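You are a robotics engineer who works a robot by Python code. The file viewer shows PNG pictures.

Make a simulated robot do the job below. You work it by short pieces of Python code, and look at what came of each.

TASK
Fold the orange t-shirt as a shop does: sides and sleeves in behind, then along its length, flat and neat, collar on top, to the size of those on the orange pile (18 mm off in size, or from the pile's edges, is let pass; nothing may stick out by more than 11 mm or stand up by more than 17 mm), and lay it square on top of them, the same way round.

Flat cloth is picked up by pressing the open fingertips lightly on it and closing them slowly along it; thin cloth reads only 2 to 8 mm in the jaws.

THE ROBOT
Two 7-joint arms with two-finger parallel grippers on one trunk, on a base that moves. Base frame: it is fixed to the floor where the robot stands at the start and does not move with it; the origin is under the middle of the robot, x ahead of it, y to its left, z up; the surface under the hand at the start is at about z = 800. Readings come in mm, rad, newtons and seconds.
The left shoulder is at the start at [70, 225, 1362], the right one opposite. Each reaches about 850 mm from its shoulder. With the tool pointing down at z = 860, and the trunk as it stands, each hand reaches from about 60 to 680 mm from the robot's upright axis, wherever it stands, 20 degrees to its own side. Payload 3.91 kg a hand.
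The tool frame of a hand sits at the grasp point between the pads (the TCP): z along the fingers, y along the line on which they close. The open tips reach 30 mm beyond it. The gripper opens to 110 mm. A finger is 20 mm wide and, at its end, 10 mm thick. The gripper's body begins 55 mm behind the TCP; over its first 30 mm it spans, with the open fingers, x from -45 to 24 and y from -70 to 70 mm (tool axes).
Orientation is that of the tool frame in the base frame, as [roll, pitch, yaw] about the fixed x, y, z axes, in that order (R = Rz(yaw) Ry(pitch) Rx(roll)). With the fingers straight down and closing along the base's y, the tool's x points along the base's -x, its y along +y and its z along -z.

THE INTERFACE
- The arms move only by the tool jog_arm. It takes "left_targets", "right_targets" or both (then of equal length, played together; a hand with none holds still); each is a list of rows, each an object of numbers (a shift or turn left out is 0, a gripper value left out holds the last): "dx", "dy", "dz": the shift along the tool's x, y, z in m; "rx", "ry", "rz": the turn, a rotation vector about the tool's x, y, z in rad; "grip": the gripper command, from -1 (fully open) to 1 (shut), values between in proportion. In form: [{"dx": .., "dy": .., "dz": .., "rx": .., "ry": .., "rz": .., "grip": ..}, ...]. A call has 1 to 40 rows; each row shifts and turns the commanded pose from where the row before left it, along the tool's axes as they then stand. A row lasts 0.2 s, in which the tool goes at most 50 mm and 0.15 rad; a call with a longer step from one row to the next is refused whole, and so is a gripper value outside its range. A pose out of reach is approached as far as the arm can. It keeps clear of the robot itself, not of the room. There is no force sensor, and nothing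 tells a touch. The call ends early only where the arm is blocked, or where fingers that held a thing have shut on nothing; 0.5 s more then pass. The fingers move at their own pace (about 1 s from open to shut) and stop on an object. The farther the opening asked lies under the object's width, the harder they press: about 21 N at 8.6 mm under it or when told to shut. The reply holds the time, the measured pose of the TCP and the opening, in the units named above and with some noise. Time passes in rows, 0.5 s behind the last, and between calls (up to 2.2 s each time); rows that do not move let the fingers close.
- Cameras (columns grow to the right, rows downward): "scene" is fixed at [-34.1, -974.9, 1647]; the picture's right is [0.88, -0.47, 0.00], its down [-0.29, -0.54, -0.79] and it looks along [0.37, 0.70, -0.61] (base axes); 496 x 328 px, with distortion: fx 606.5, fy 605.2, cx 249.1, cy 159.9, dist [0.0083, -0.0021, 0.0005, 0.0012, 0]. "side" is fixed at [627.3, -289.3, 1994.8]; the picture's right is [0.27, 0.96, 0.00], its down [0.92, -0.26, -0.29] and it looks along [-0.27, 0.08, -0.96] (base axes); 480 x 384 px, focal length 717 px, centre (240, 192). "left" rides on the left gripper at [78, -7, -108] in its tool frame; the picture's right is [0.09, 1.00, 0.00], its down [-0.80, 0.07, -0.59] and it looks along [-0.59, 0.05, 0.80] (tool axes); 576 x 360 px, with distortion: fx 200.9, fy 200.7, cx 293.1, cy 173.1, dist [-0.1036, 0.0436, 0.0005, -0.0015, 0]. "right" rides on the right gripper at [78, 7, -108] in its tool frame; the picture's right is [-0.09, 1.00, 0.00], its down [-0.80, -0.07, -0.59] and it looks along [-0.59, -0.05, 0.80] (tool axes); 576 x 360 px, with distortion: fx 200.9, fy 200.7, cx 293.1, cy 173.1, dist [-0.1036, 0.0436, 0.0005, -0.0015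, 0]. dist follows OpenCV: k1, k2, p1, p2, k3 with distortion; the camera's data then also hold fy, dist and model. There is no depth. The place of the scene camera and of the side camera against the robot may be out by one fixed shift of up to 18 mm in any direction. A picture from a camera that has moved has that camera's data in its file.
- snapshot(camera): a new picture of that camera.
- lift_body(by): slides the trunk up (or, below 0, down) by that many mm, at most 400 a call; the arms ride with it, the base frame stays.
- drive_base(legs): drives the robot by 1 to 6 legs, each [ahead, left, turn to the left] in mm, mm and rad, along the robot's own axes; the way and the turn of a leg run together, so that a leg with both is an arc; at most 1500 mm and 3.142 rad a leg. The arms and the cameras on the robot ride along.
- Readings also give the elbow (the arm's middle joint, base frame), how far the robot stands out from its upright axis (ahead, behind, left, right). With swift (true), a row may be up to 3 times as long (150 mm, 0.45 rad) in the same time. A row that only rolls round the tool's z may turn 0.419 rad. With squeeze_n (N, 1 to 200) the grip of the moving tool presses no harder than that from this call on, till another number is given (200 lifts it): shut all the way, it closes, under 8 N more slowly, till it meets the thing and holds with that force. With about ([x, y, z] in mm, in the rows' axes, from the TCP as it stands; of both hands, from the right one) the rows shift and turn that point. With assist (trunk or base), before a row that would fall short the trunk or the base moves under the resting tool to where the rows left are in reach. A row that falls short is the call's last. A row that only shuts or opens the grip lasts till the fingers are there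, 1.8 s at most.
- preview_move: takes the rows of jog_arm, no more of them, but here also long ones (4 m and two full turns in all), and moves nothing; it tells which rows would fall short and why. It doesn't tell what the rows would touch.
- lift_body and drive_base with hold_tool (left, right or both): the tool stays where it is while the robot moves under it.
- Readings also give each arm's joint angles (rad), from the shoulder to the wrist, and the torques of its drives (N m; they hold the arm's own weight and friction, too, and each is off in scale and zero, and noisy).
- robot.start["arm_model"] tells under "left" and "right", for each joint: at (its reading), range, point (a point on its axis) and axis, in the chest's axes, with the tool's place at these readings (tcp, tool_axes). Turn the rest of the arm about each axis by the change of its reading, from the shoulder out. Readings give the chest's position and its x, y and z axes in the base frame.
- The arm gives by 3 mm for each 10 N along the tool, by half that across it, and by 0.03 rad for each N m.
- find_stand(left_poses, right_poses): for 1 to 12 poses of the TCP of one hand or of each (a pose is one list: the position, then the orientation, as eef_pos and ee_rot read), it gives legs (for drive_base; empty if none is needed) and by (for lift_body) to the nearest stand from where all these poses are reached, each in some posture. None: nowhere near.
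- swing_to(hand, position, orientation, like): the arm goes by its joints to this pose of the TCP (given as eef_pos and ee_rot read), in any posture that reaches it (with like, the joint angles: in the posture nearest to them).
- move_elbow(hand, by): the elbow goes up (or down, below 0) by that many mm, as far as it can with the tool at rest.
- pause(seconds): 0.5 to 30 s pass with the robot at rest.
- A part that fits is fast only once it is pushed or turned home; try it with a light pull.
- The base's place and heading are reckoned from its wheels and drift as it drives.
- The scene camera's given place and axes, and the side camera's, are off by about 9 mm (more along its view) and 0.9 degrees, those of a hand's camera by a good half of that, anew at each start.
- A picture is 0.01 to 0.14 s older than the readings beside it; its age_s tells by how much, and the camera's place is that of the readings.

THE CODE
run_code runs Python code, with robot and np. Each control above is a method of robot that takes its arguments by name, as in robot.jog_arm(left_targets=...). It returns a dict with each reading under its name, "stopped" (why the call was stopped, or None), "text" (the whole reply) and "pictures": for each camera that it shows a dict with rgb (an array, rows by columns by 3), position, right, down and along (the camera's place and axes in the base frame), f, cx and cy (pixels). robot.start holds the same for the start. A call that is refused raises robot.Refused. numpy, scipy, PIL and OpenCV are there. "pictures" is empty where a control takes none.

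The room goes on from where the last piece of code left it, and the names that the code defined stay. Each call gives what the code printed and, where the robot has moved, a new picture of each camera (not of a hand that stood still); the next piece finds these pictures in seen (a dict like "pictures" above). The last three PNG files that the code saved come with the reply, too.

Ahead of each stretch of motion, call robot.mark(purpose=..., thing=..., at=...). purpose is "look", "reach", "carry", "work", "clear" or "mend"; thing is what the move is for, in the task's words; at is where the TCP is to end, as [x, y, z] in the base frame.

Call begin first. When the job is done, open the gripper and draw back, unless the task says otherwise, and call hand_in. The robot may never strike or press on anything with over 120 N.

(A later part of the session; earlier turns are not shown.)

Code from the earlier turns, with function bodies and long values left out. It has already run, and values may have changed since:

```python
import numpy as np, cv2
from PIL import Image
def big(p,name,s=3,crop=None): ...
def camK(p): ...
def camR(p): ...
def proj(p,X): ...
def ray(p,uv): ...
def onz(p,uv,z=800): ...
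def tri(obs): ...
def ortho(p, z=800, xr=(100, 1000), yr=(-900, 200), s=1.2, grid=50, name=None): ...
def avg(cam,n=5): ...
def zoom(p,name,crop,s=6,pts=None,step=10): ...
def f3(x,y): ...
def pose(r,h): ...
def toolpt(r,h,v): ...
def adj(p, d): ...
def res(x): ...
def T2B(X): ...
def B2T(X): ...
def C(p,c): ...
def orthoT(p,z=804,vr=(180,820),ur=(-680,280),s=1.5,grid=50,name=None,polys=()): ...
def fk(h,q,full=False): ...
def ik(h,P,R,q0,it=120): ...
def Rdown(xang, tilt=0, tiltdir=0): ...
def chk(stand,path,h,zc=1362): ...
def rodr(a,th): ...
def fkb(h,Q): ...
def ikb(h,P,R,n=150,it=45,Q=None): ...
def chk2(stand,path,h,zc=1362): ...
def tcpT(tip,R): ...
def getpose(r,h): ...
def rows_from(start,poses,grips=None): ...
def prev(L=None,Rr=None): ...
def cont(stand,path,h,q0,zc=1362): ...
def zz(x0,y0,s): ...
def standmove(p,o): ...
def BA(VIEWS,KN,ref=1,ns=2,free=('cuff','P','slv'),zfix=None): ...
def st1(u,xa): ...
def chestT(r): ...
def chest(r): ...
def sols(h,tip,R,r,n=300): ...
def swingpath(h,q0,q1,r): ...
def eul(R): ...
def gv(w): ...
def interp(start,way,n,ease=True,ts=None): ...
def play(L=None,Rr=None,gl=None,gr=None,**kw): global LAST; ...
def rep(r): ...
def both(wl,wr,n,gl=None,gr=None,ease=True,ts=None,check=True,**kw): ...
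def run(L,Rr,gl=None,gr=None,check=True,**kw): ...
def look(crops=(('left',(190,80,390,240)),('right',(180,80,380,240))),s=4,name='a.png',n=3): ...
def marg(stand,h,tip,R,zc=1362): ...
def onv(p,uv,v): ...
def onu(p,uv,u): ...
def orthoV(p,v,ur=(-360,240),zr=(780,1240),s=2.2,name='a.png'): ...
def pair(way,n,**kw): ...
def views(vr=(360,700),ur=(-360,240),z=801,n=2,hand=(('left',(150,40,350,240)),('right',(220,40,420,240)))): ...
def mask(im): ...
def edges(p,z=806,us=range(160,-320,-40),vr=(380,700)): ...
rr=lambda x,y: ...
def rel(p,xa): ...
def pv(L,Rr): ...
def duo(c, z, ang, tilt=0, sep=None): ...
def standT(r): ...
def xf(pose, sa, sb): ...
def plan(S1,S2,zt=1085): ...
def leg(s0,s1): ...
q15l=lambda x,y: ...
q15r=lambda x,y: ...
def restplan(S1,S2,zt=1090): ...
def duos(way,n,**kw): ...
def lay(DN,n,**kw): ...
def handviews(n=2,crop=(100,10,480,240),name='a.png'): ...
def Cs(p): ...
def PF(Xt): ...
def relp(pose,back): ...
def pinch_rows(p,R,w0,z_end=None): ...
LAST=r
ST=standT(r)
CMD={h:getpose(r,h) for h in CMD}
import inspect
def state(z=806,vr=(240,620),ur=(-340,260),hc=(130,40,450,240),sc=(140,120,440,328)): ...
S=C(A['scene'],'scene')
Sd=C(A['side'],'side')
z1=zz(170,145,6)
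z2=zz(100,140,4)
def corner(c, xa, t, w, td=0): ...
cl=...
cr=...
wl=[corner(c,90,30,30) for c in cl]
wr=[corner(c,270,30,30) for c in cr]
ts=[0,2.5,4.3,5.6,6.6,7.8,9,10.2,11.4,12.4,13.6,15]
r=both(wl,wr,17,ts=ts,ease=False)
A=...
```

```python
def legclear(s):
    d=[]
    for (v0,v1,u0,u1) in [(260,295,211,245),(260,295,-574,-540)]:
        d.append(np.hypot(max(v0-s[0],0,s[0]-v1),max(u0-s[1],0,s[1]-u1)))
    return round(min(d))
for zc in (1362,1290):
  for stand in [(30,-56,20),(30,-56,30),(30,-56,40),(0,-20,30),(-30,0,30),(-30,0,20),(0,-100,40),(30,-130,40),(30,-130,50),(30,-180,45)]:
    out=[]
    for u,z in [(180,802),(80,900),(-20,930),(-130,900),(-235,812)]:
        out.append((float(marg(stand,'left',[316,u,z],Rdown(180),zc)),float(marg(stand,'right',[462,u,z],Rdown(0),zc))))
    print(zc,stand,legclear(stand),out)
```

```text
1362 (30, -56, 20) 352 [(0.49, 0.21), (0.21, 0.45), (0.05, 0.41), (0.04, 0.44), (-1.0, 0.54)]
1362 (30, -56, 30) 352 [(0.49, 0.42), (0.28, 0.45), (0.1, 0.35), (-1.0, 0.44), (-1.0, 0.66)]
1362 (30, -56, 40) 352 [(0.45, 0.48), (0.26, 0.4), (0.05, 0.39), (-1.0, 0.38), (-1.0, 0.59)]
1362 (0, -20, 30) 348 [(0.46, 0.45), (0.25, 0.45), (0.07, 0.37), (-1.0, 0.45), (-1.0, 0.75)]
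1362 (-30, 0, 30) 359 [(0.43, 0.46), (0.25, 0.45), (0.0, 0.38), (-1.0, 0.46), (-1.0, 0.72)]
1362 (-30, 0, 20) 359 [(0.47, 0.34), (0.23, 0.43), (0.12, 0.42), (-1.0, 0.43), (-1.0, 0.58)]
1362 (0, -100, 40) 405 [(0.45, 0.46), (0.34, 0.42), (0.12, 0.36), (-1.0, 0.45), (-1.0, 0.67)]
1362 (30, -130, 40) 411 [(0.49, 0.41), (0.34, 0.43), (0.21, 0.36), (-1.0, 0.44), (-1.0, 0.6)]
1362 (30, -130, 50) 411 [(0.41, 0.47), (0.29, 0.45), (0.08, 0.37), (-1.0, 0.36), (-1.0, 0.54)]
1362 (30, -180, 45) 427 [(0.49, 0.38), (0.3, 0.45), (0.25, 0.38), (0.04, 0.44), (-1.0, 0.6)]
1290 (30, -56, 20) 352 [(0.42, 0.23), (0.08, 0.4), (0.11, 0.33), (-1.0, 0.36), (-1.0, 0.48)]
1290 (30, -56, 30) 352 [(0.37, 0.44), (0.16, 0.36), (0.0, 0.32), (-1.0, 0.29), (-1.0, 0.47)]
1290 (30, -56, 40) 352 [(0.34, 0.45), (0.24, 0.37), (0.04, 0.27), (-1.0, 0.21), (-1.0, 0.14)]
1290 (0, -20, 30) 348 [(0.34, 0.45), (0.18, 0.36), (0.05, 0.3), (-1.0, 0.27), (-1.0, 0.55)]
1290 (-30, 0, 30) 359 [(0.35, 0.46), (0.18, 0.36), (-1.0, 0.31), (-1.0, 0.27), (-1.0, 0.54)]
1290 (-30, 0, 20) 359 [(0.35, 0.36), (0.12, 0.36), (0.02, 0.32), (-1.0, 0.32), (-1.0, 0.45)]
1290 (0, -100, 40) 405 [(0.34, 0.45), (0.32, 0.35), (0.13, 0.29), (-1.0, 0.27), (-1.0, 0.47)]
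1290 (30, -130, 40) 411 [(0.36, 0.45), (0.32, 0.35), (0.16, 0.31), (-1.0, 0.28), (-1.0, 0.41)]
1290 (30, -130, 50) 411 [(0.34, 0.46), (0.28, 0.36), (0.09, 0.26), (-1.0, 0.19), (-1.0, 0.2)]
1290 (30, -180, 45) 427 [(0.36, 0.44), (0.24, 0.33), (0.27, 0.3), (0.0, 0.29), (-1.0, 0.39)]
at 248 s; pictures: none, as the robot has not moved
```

```python
def pvlong(Ls,Rs):
    k=dict(left_targets=rows_from(CMD['left'],Ls),right_targets=rows_from(CMD['right'],Rs))
    print(robot.preview_move(**k)['text'])
for S5,S6 in [((15,-135,35),(15,-325,35)),((10,-110,30),(10,-310,30)),((-15,-110,32),(-15,-320,32))]:
    print(S5,S6,legclear(S5),legclear(S6))
    d=S5[1]-S6[1]
    Ls=[];Rs=[];out=[]
    for st,u,z,t in [(S5,180,860,0),(S5,180,802,0),(S5,150,880,0),(S5,-20+d/2,955,0),(S6,-170,905,15),(S6,-203,820,20),(S6,-250,815,20),(S6,-215,810,0),(S6,-200,960,0)]:
        pl=(np.array([316,u,z],float),Rdown(180,t,90));pr=(np.array([462,u,z],float),Rdown(0,t,90))
        Ls.append(xf(pl,st,ST));Rs.append(xf(pr,st,ST))
        out.append((float(marg(st,'left',*pl)),float(marg(st,'right',*pr))))
    print(out);pvlong(Ls,Rs)
```

```text
(15, -135, 35) (15, -325, 35) 424 326
[(0.4, 0.31), (0.5, 0.27), (0.35, 0.44), (0.23, 0.39), (0.05, 0.62), (0.02, 0.82), (-1.0, 0.78), (0.31, 0.53), (0.2, 0.39)]
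left hand would fall short: row 6, 7, 8 (row 6: the arm would meet the robot's body; short by 28.0 mm and 0.017 rad; another posture of the arm reaches the last pose; with assist the robot looks for a place from which the rows are in reach)
(10, -110, 30) (10, -310, 30) 407 340
[(0.41, 0.27), (0.51, 0.23), (0.36, 0.39), (0.25, 0.41), (0.03, 0.6), (0.03, 0.77), (-1.0, 0.82), (0.33, 0.53), (0.18, 0.39)]
left hand would fall short: row 6, 7, 8 (row 6: the arm would meet the other arm; short by 41.0 mm and 0.035 rad; another posture of the arm reaches the last pose; with assist the robot looks for a place from which the rows are in reach)
(-15, -110, 32) (-15, -320, 32) 423 352
[(0.38, 0.3), (0.48, 0.25), (0.34, 0.43), (0.33, 0.41), (0.07, 0.6), (0.01, 0.76), (-1.0, 0.81), (0.29, 0.52), (0.25, 0.38)]
left hand would fall short: row 6, 7, 8 (row 6: the arm would meet the other arm; short by 36.0 mm and 0.035 rad; another posture of the arm reaches the last pose; with assist the robot looks for a place from which the rows are in reach)
at 248 s; pictures: scene, side
```

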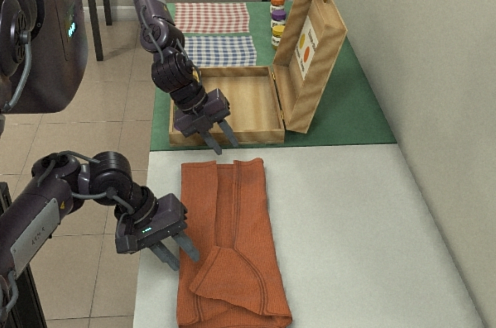

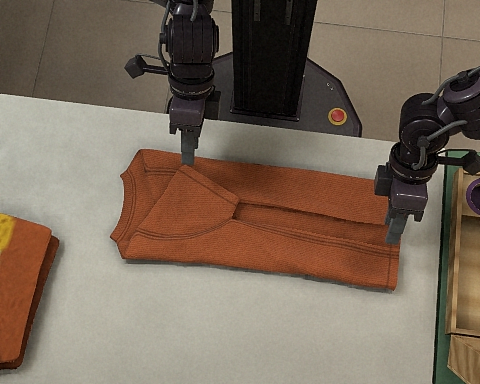

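```python
for S5,S6 in [((15,-140,36),(15,-370,36)),((-15,-130,36),(-15,-385,36)),((-15,-110,32),(-15,-370,32)),((-40,-120,36),(-40,-400,36))]:
  for tt in (0,10):
    print(S5,S6,legclear(S5),legclear(S6),tt)
    Ls=[];Rs=[];out=[]
    for st,u,z,t in [(S5,180,860,0),(S5,180,802,0),(S5,150,880,0),(S5,110,940,0),(S6,-150,935,tt/2),(S6,-203,820,tt),(S6,-255,815,tt),(S6,-215,810,0),(S6,-200,960,0),(S6,-130,1070,0)]:
        pl=(np.array([316,u,z],float),Rdown(180,t,90));pr=(np.array([462,u,z],float),Rdown(0,t,90))
        Ls.append(xf(pl,st,ST));Rs.append(xf(pr,st,ST))
        out.append((float(marg(st,'left',*pl)),float(marg(st,'right',*pr))))
    print(out);pvlong(Ls,Rs)
```

```text
(15, -140, 36) (15, -370, 36) 428 298 0
[(0.4, 0.32), (0.5, 0.28), (0.35, 0.44), (0.26, 0.42), (0.25, 0.41), (0.39, 0.48), (0.3, 0.52), (0.38, 0.49), (0.31, 0.37), (0.22, 0.38)]
every row is in reach
(15, -140, 36) (15, -370, 36) 428 298 10
[(0.4, 0.32), (0.5, 0.28), (0.35, 0.44), (0.26, 0.42), (0.21, 0.47), (0.24, 0.64), (0.16, 0.61), (0.38, 0.49), (0.31, 0.37), (0.22, 0.38)]
every row is in reach
(-15, -130, 36) (-15, -385, 36) 438 316 0
[(0.38, 0.32), (0.47, 0.29), (0.33, 0.44), (0.25, 0.41), (0.25, 0.41), (0.38, 0.46), (0.28, 0.51), (0.36, 0.48), (0.33, 0.37), (0.28, 0.34)]
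every row is in reach
(-15, -130, 36) (-15, -385, 36) 438 316 10
[(0.38, 0.32), (0.47, 0.29), (0.33, 0.44), (0.25, 0.41), (0.23, 0.48), (0.25, 0.65), (0.16, 0.64), (0.36, 0.48), (0.33, 0.37), (0.28, 0.34)]
every row is in reach
(-15, -110, 32) (-15, -370, 32) 423 323 0
[(0.38, 0.3), (0.48, 0.25), (0.34, 0.43), (0.25, 0.38), (0.25, 0.38), (0.39, 0.45), (0.32, 0.51), (0.39, 0.47), (0.24, 0.4), (0.23, 0.32)]
every row is in reach
(-15, -110, 32) (-15, -370, 32) 423 323 10
[(0.38, 0.3), (0.48, 0.25), (0.34, 0.43), (0.25, 0.38), (0.23, 0.48), (0.26, 0.64), (0.17, 0.65), (0.39, 0.47), (0.24, 0.4), (0.23, 0.32)]
every row is in reach
(-40, -120, 36) (-40, -400, 36) 447 331 0
[(0.36, 0.36), (0.46, 0.22), (0.32, 0.42), (0.27, 0.4), (0.24, 0.38), (0.36, 0.44), (0.27, 0.49), (0.34, 0.46), (0.38, 0.39), (0.32, 0.28)]
every row is in reach
(-40, -120, 36) (-40, -400, 36) 447 331 10
[(0.36, 0.36), (0.46, 0.22), (0.32, 0.42), (0.27, 0.4), (0.21, 0.47), (0.24, 0.62), (0.13, 0.63), (0.34, 0.46), (0.38, 0.39), (0.32, 0.28)]
every row is in reach
at 248 s; pictures: scene, side
```

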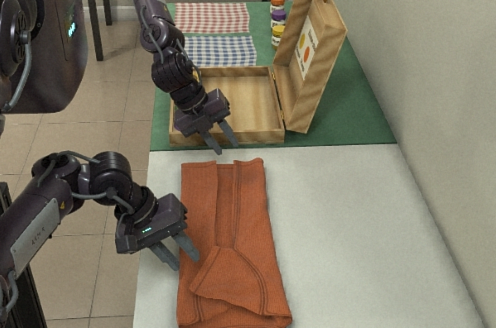

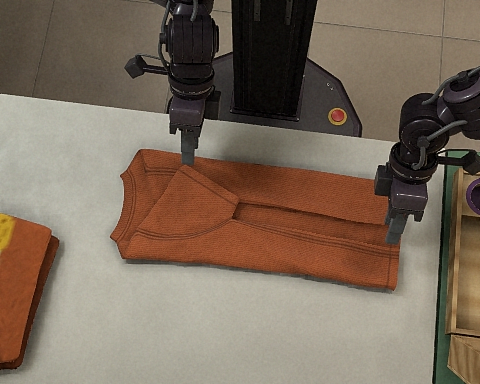

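```python
S5=(-10,-125,33);S6=(-10,-365,33)
robot.mark(purpose='reach',thing='orange t-shirt: both hem corners',at=[float(x) for x in T2B(np.array([316,180,835.]))])
def drive(s1,**kw):
    global LAST,ST,CMD
    s0=ST.copy()
    r=robot.drive_base(legs=[leg(s0,s1)],**kw);LAST=r;ST=standT(r)
    old=dict(CMD)
    CMD={h:getpose(r,h) for h in CMD}
    print('stand',ST.round(1),r['stopped'],{h:CMD[h][0].round(1) for h in CMD},{h:xf(old[h],s0,ST)[0].round(1) for h in CMD})
    return r
r=drive(S5)
PL=np.array([317,180,802.4]);PR=np.array([461,180,802.4])
pl,pr=CMD['left'][0],CMD['right'][0]
wl=[((pl+PL)/2*[1,1,0]+[0,0,880],Rdown(152,14,33)),(PL+[0,0,48],Rdown(180))]
wr=[((pr+PR)/2*[1,1,0]+[0,0,885],Rdown(332,14,33)),(PR+[0,0,48],Rdown(0))]
r=both(wl,wr,14,gl=[34]*14,gr=[34]*14)
if r:
    A=handviews(2,(150,30,430,220))
    orthoT(C(A['side'],'side'),z=806,vr=(240,620),ur=(-340,300),s=2,grid=20,name='b.png')
```

```text
stand [  -6.5 -122.    32.6] None {'left': array([172.8, 275.6, 868.8]), 'right': array([285.5, -52.3, 869.7])} {'left': array([175.1, 279.2, 867.5]), 'right': array([287.3, -47.7, 870.5])}
left [317.  180.6 850.3] err [ 0.   0.6 -0.1] [ 0.   0.1 -0.2] w 33.7 tq [22.5, -1.64, 6.29, 2.67, -0.08, -0.01, 0.01]
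right [460.3 179.9 850.9] err [-0.7 -0.1  0.5] [-0.  -0.2  0.2] w 33.7 tq [13.96, -6.05, 0.6, 7.67, 0.05, -0.13, 0.0]
at 255 s; pictures: scene, right, left, side, a.png, b.png
```

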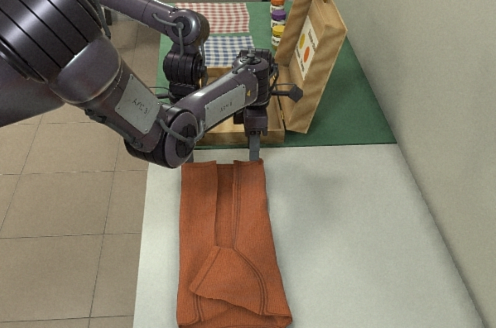

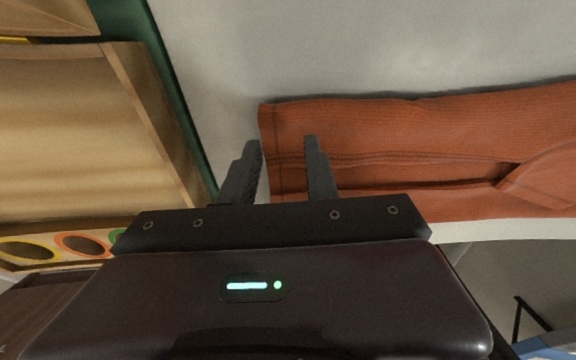

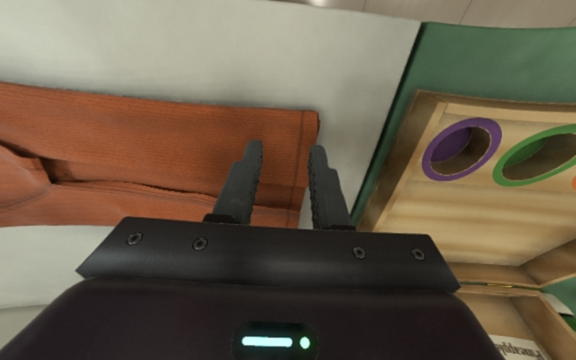

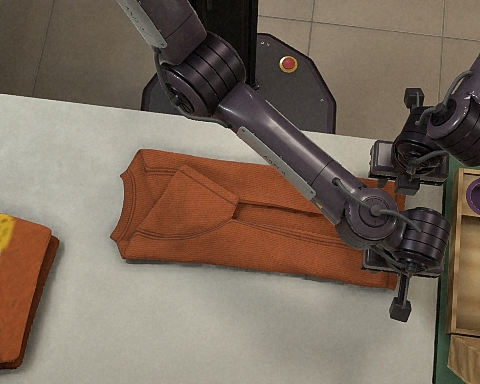

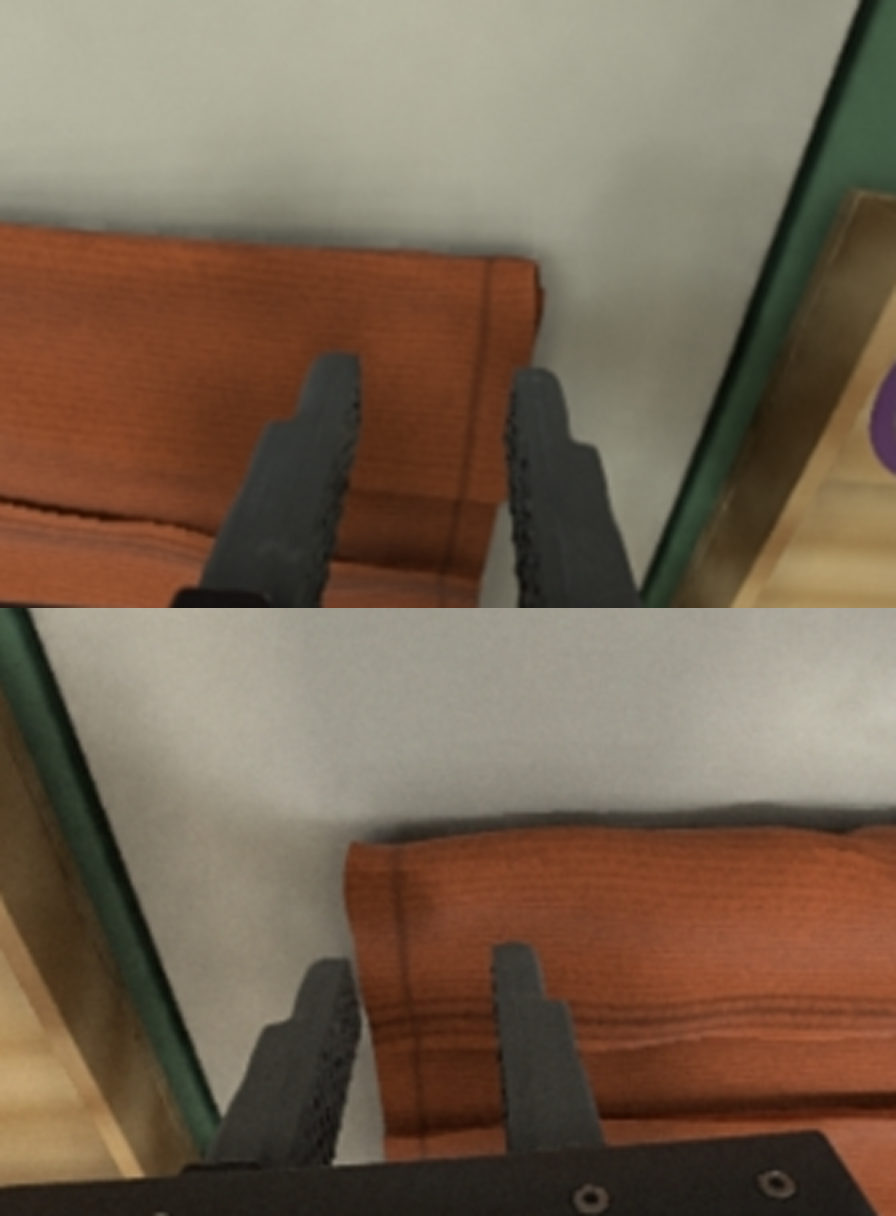

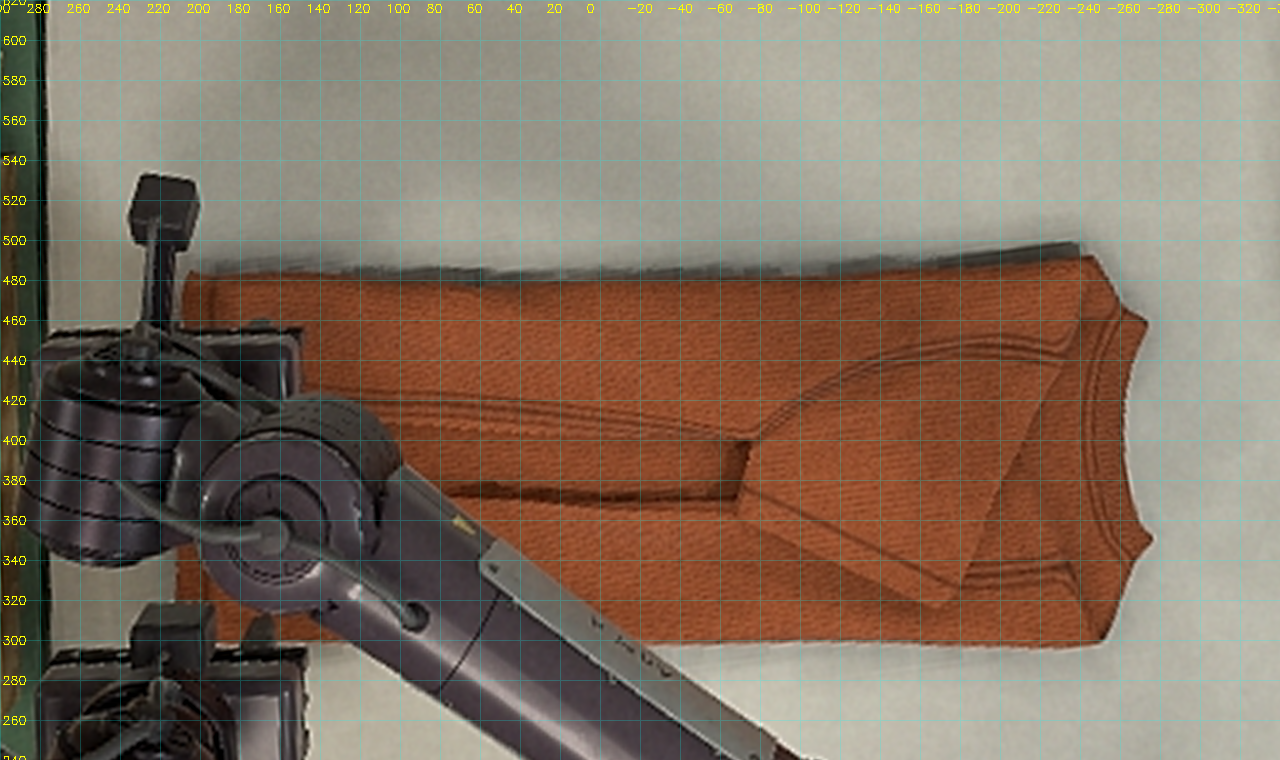

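```python
Lc=C(A['left'],'left');Rc=C(A['right'],'right')
zl=zz(150,30,3.2)
for nm,p,xy,z in [('L corner',Lc,(536,262),807),('L flap corner',Lc,(503,500),815),('L near edge',Lc,(100,230),806),('R corner',Rc,(352,844-608),810),('R flap corner',Rc,(371,1050-608),816),('R far edge',Rc,(600,828-608),812)]:
    print(nm,B2T(onz(p,zl(*xy)[None],z)).round(1))
a=orthoT(Lc,z=809,vr=(270,420),ur=(80,240),s=4,grid=20);b=orthoT(Rc,z=812,vr=(370,520),ur=(80,240),s=4,grid=20)
Image.fromarray(np.hstack([a,b])).save('a.png')
```

```text
L corner [[298.6 205.7 807. ]]
L flap corner [[377.4 206.1 815. ]]
L near edge [[298.9  86.5 806. ]]
R corner [[486.5 200.2 810. ]]
R flap corner [[420.5 205.3 816. ]]
R far edge [[485.2 131.1 812. ]]
at 255 s; pictures: a.png
```

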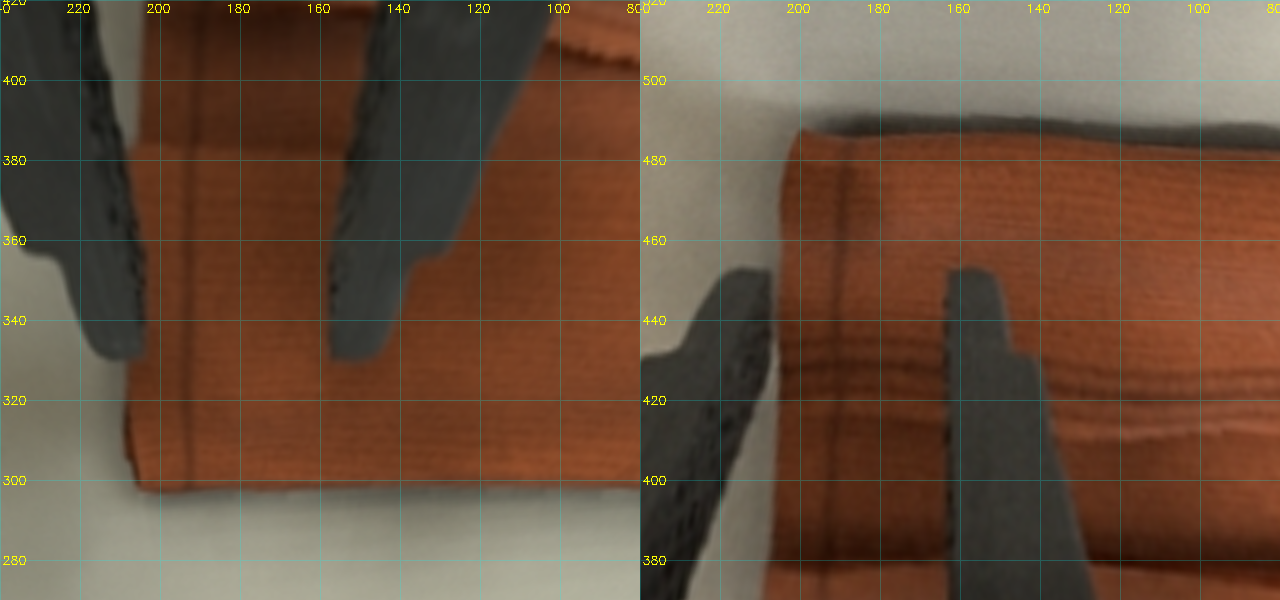

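```python
PL=np.array([321,180,802.4]);PR=np.array([463,176.5,802.4])
L=interp(CMD['left'],[(PL+[0,0,14],Rdown(180))],3,ease=False);Rr=interp(CMD['right'],[(PR+[0,0,14],Rdown(0))],3,ease=False)
for dz in (8,3.5,1,0):
    L.append((PL+[0,0,dz],Rdown(180)));Rr.append((PR+[0,0,dz],Rdown(0)))
r=run(L,Rr,[35]*7,[35]*7)
if r: A=handviews(2,(190,60,390,220))
```

```text
left [320.7 180.8 804.2] err [-0.3  0.8  1.8] [ 0.1 -0.  -0.2] w 33.7 tq [19.54, -0.46, 5.62, 2.57, -0.1, -0.02, 0.07]
right [462.9 176.7 805.7] err [-0.1  0.2  3.3] [ 0.1 -0.3  0.1] w 33.7 tq [12.78, -5.55, 0.5, 5.24, 0.12, -0.03, -0.01]
at 257 s; pictures: scene, right, left, side, a.png
```

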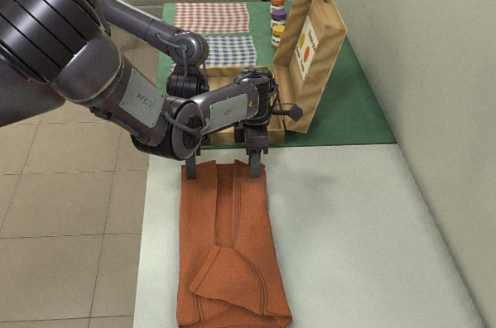

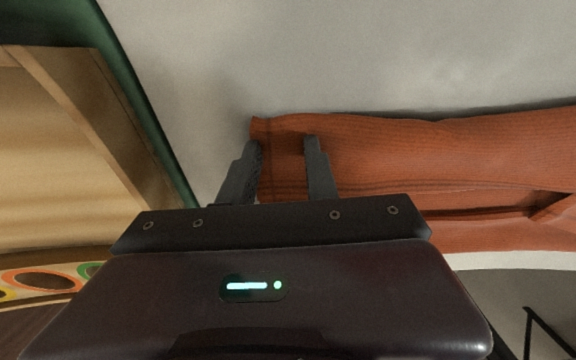

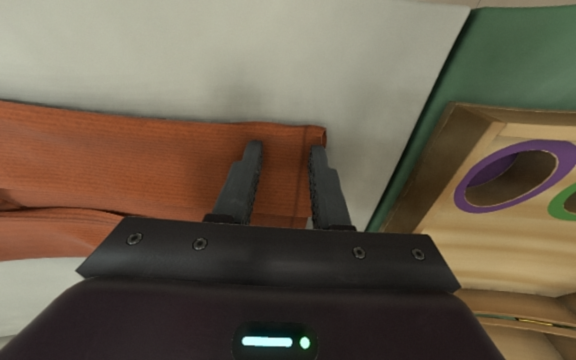

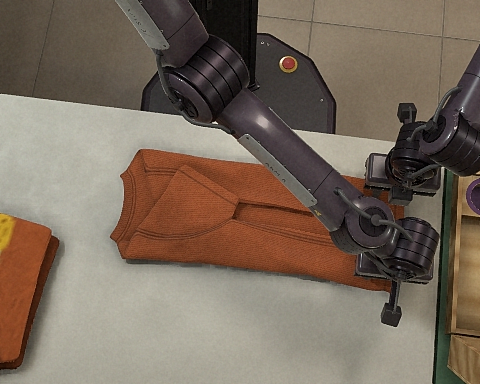

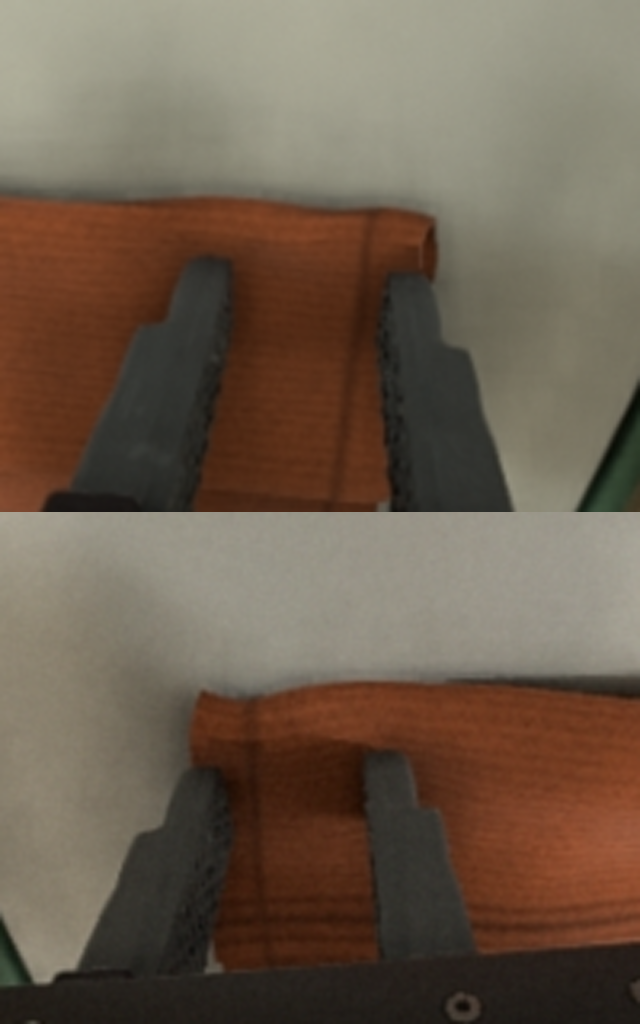

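```python
robot.mark(purpose='work',thing='orange t-shirt: fold it along its length, hem to shoulders',at=[float(x) for x in T2B(np.array([321,-203,848.]))])
g=[30,26,22,18,14,10,5,0,0];sh=[0,-1.5,-3.5,-5.5,-7.5,-9.5,-11.5,-13,-13.5]
L=[(PL+[0,s,-.03*i],Rdown(180)) for i,s in enumerate(sh)];Rr=[(PR+[0,s,.7-.03*i],Rdown(0)) for i,s in enumerate(sh)]
L.append(L[-1]);Rr.append(Rr[-1]);g.append(0)
for a in [[0,0,4],[0,-1,14],[0,-4,30],[0,-8,46]]:
    L.append((L[8][0]+a,Rdown(180)));Rr.append((Rr[8][0]+a,Rdown(0)));g.append(0)
r=run(L,Rr,g,g)
if r:
    A=handviews(2,(170,60,410,220))
    big(avg('scene',2),'b.png',3.5,(140,100,440,328))
```

```text
left [320.7 158.9 848. ] err [-0.3  0.4 -0.2] [ 0.2 -0.1  0.3] w 3.7 tq [21.83, -1.42, 6.44, 2.98, -0.08, -0.28, -0.01]
right [462.9 154.5 849.5] err [-0.1 -0.5  0.6] [ 0.3 -0.2 -0.2] w 6.7 tq [13.72, -5.46, -0.1, 7.47, 0.05, -0.02, 0.02]
at 262 s; pictures: scene, right, left, side, a.png, b.png
```

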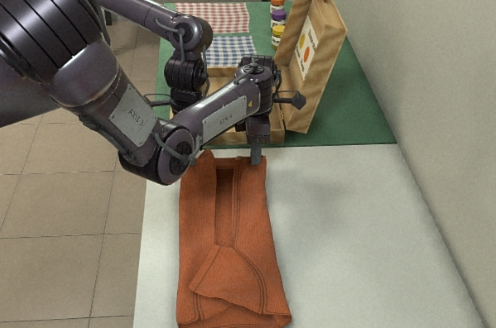

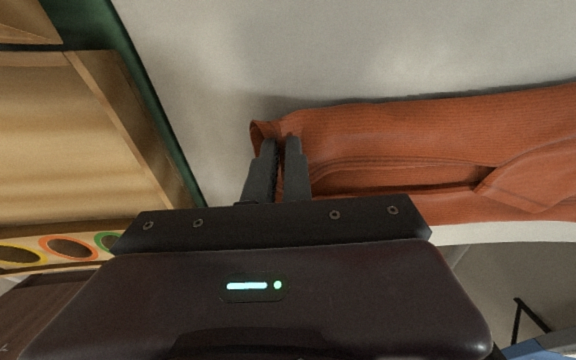

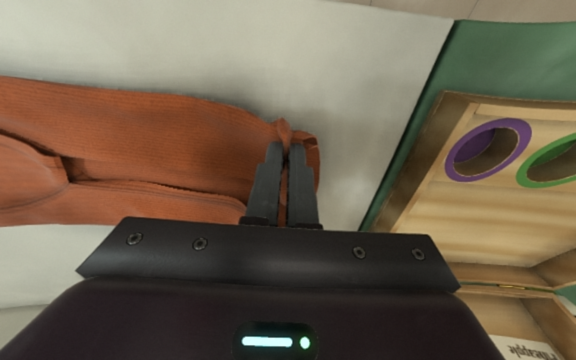

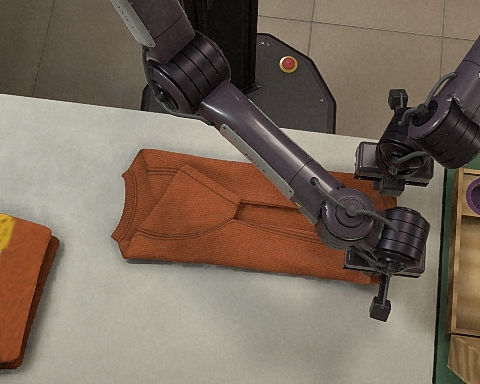

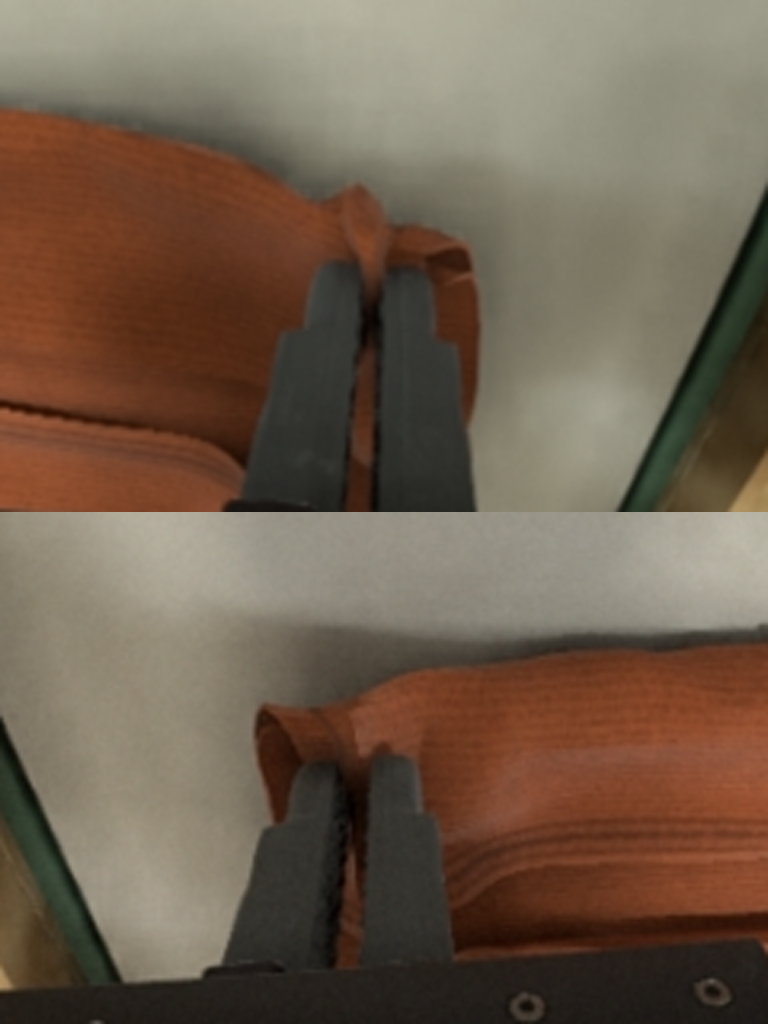

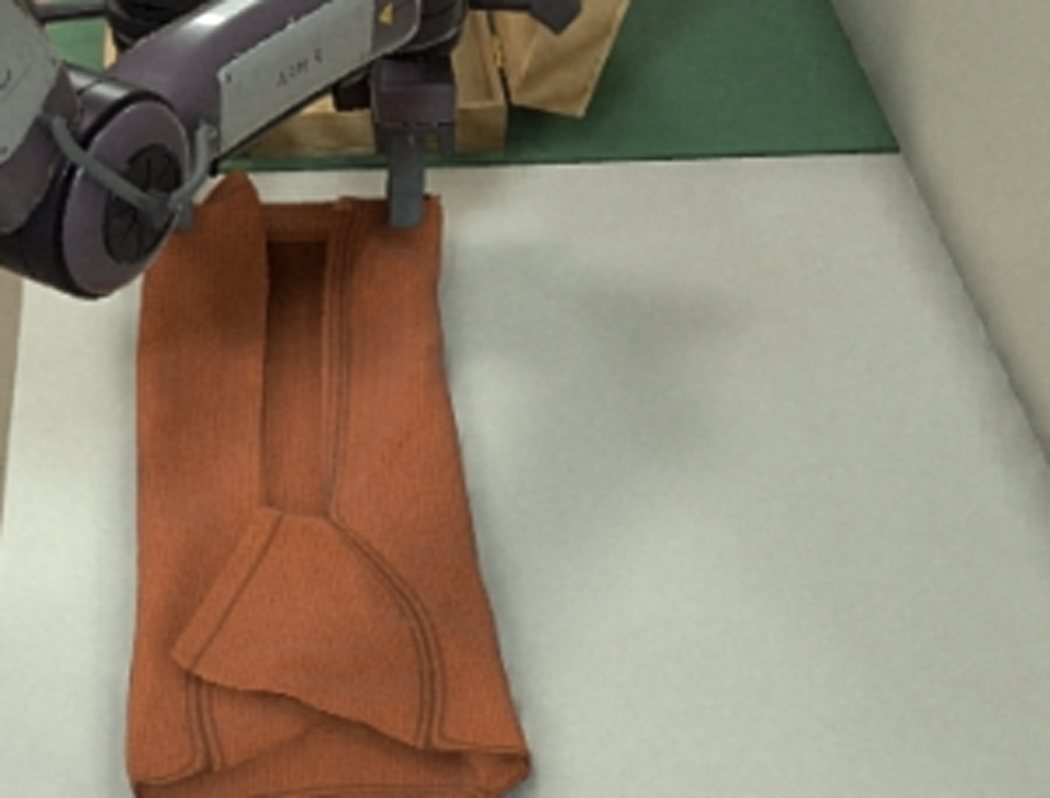

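```python
A={c:avg(c,5) for c in ['left','scene','side','right']}
big(A['left'],'a.png',9,(220,95,350,205))
big(A['scene'],'b.png',9,(165,130,285,220))
big(A['side'],'c.png',7,(320,140,450,310))
```

```text
at 262 s; pictures: a.png, b.png, c.png
```

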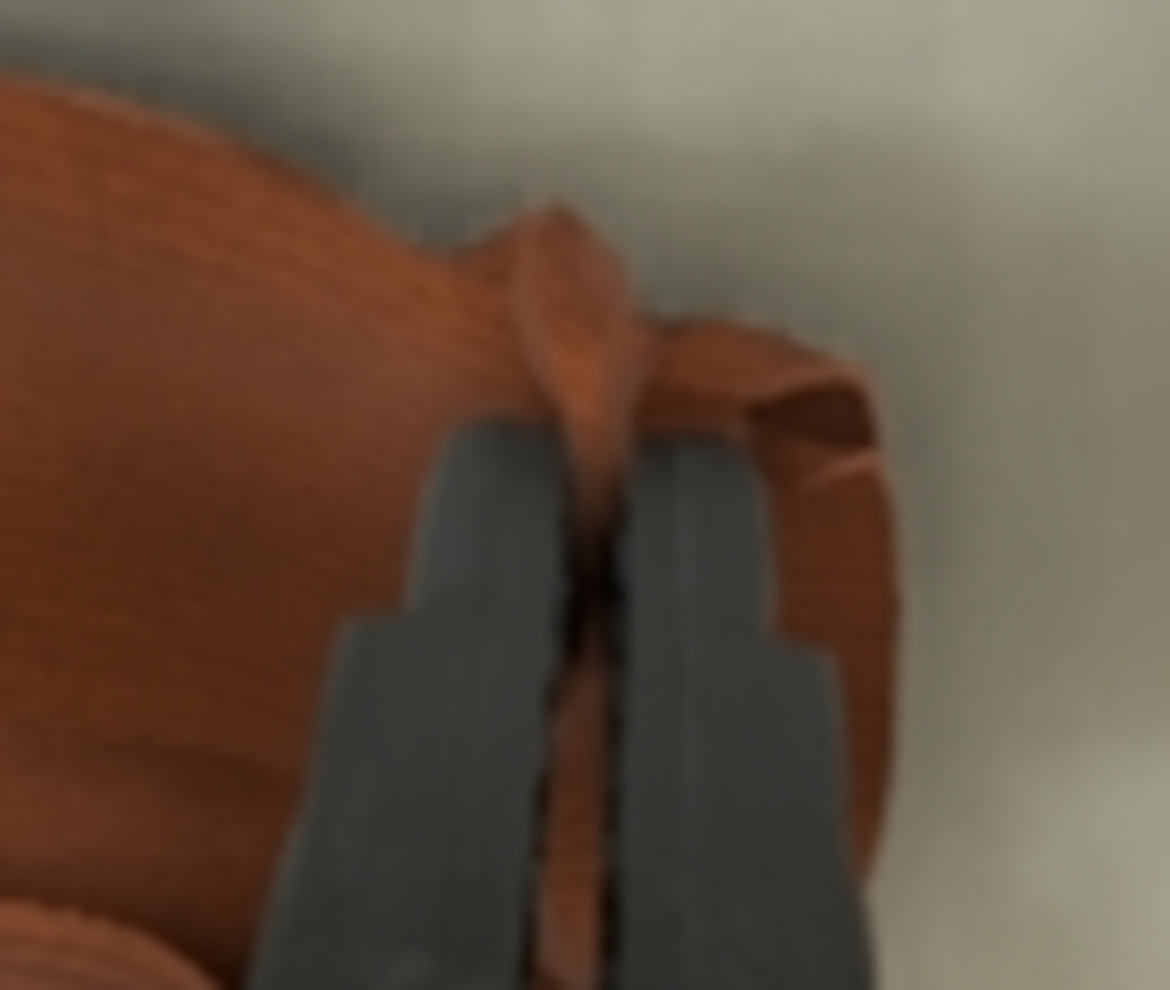

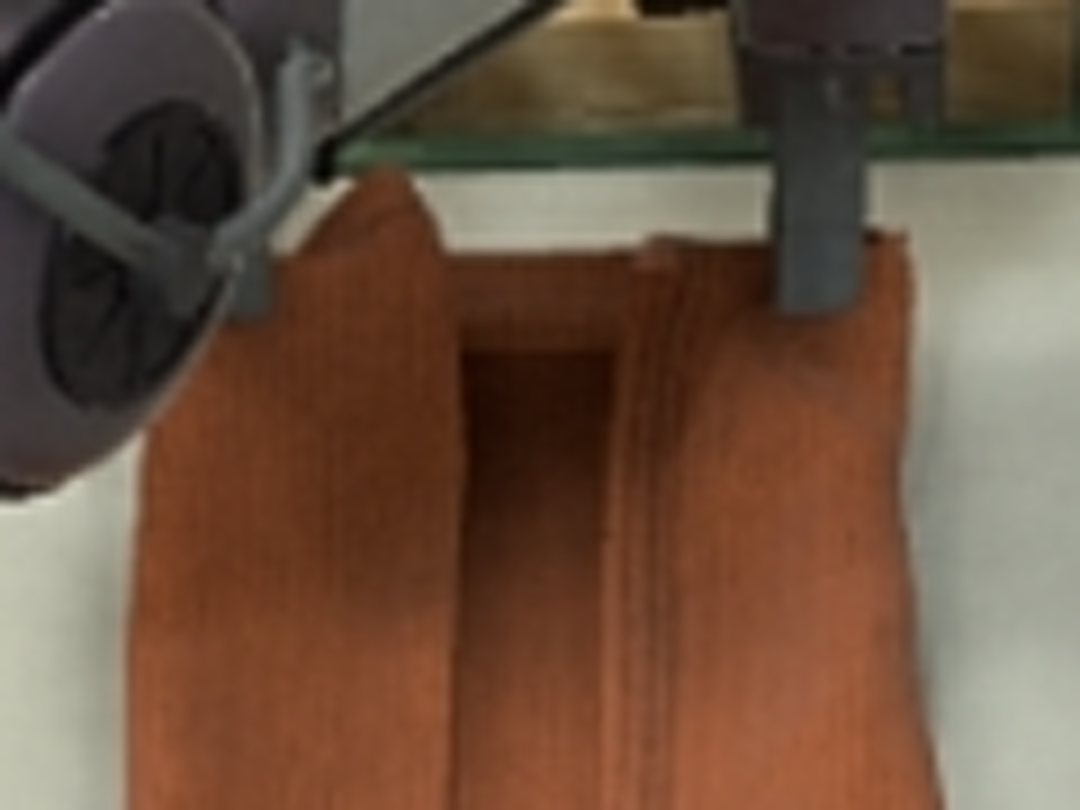

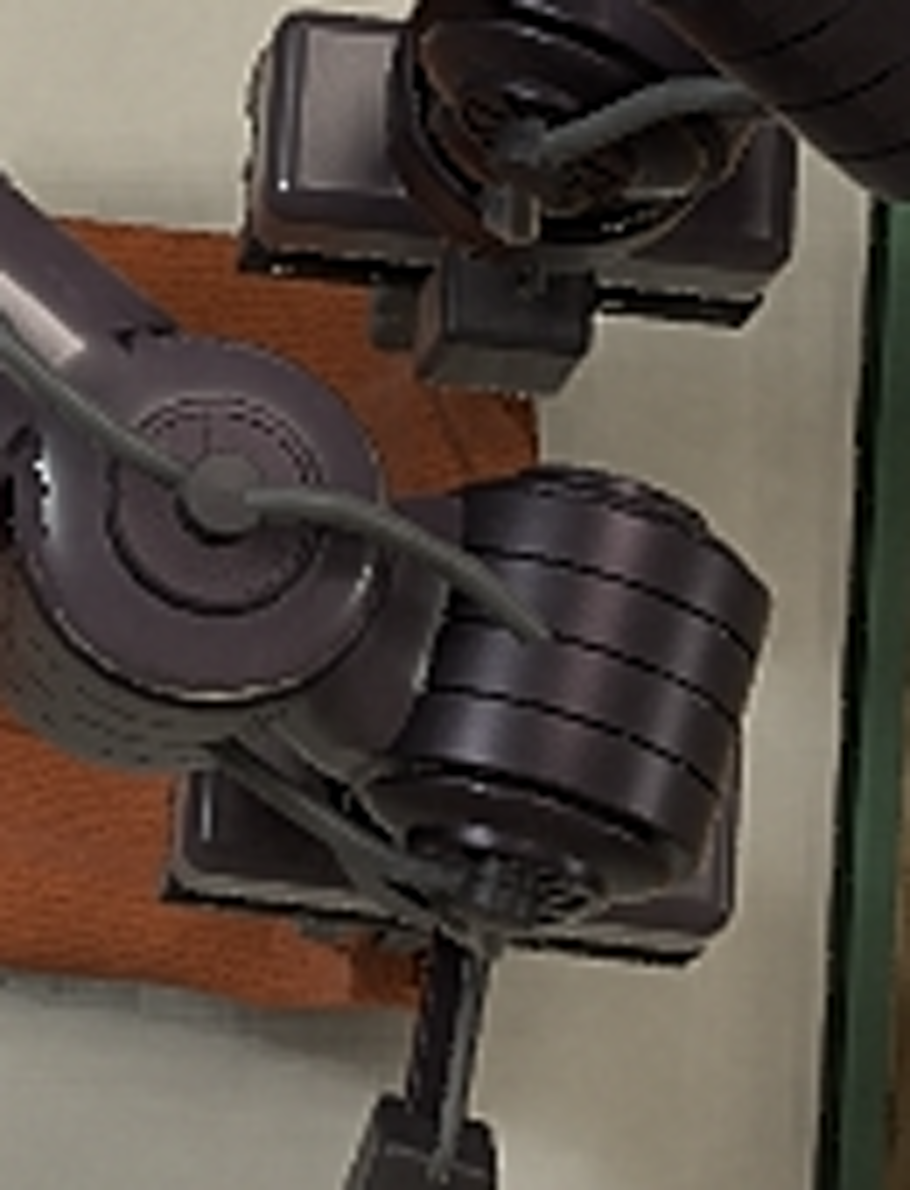

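```python
r=both([([317,135,890],Rdown(180)),([315,100,930],Rdown(180))],[([463,133,890],Rdown(0)),([463,99,930],Rdown(0))],8)
if r:
    A=handviews(2,(110,40,470,220))
    big(avg('scene',2),'b.png',3.5,(140,80,440,328))
    orthoT(C(A['side'],'side'),z=806,vr=(240,620),ur=(-340,300),s=2,grid=20,name='c.png')
```

```text
left [314.7  99.6 930.1] err [-0.3 -0.4  0.1] [ 0.2 -0.1 -0.1] w 3.7 tq [21.98, -0.8, 6.99, 1.12, -0.21, -0.03, 0.04]
right [461.9  97.9 931. ] err [-1.1 -1.1  1. ] [ 0.3 -0.3 -0.2] w 6.7 tq [15.83, 0.44, 6.86, 0.06, -0.01, -0.22, 0.12]
at 267 s; pictures: scene, right, left, side, a.png, b.png, c.png
```

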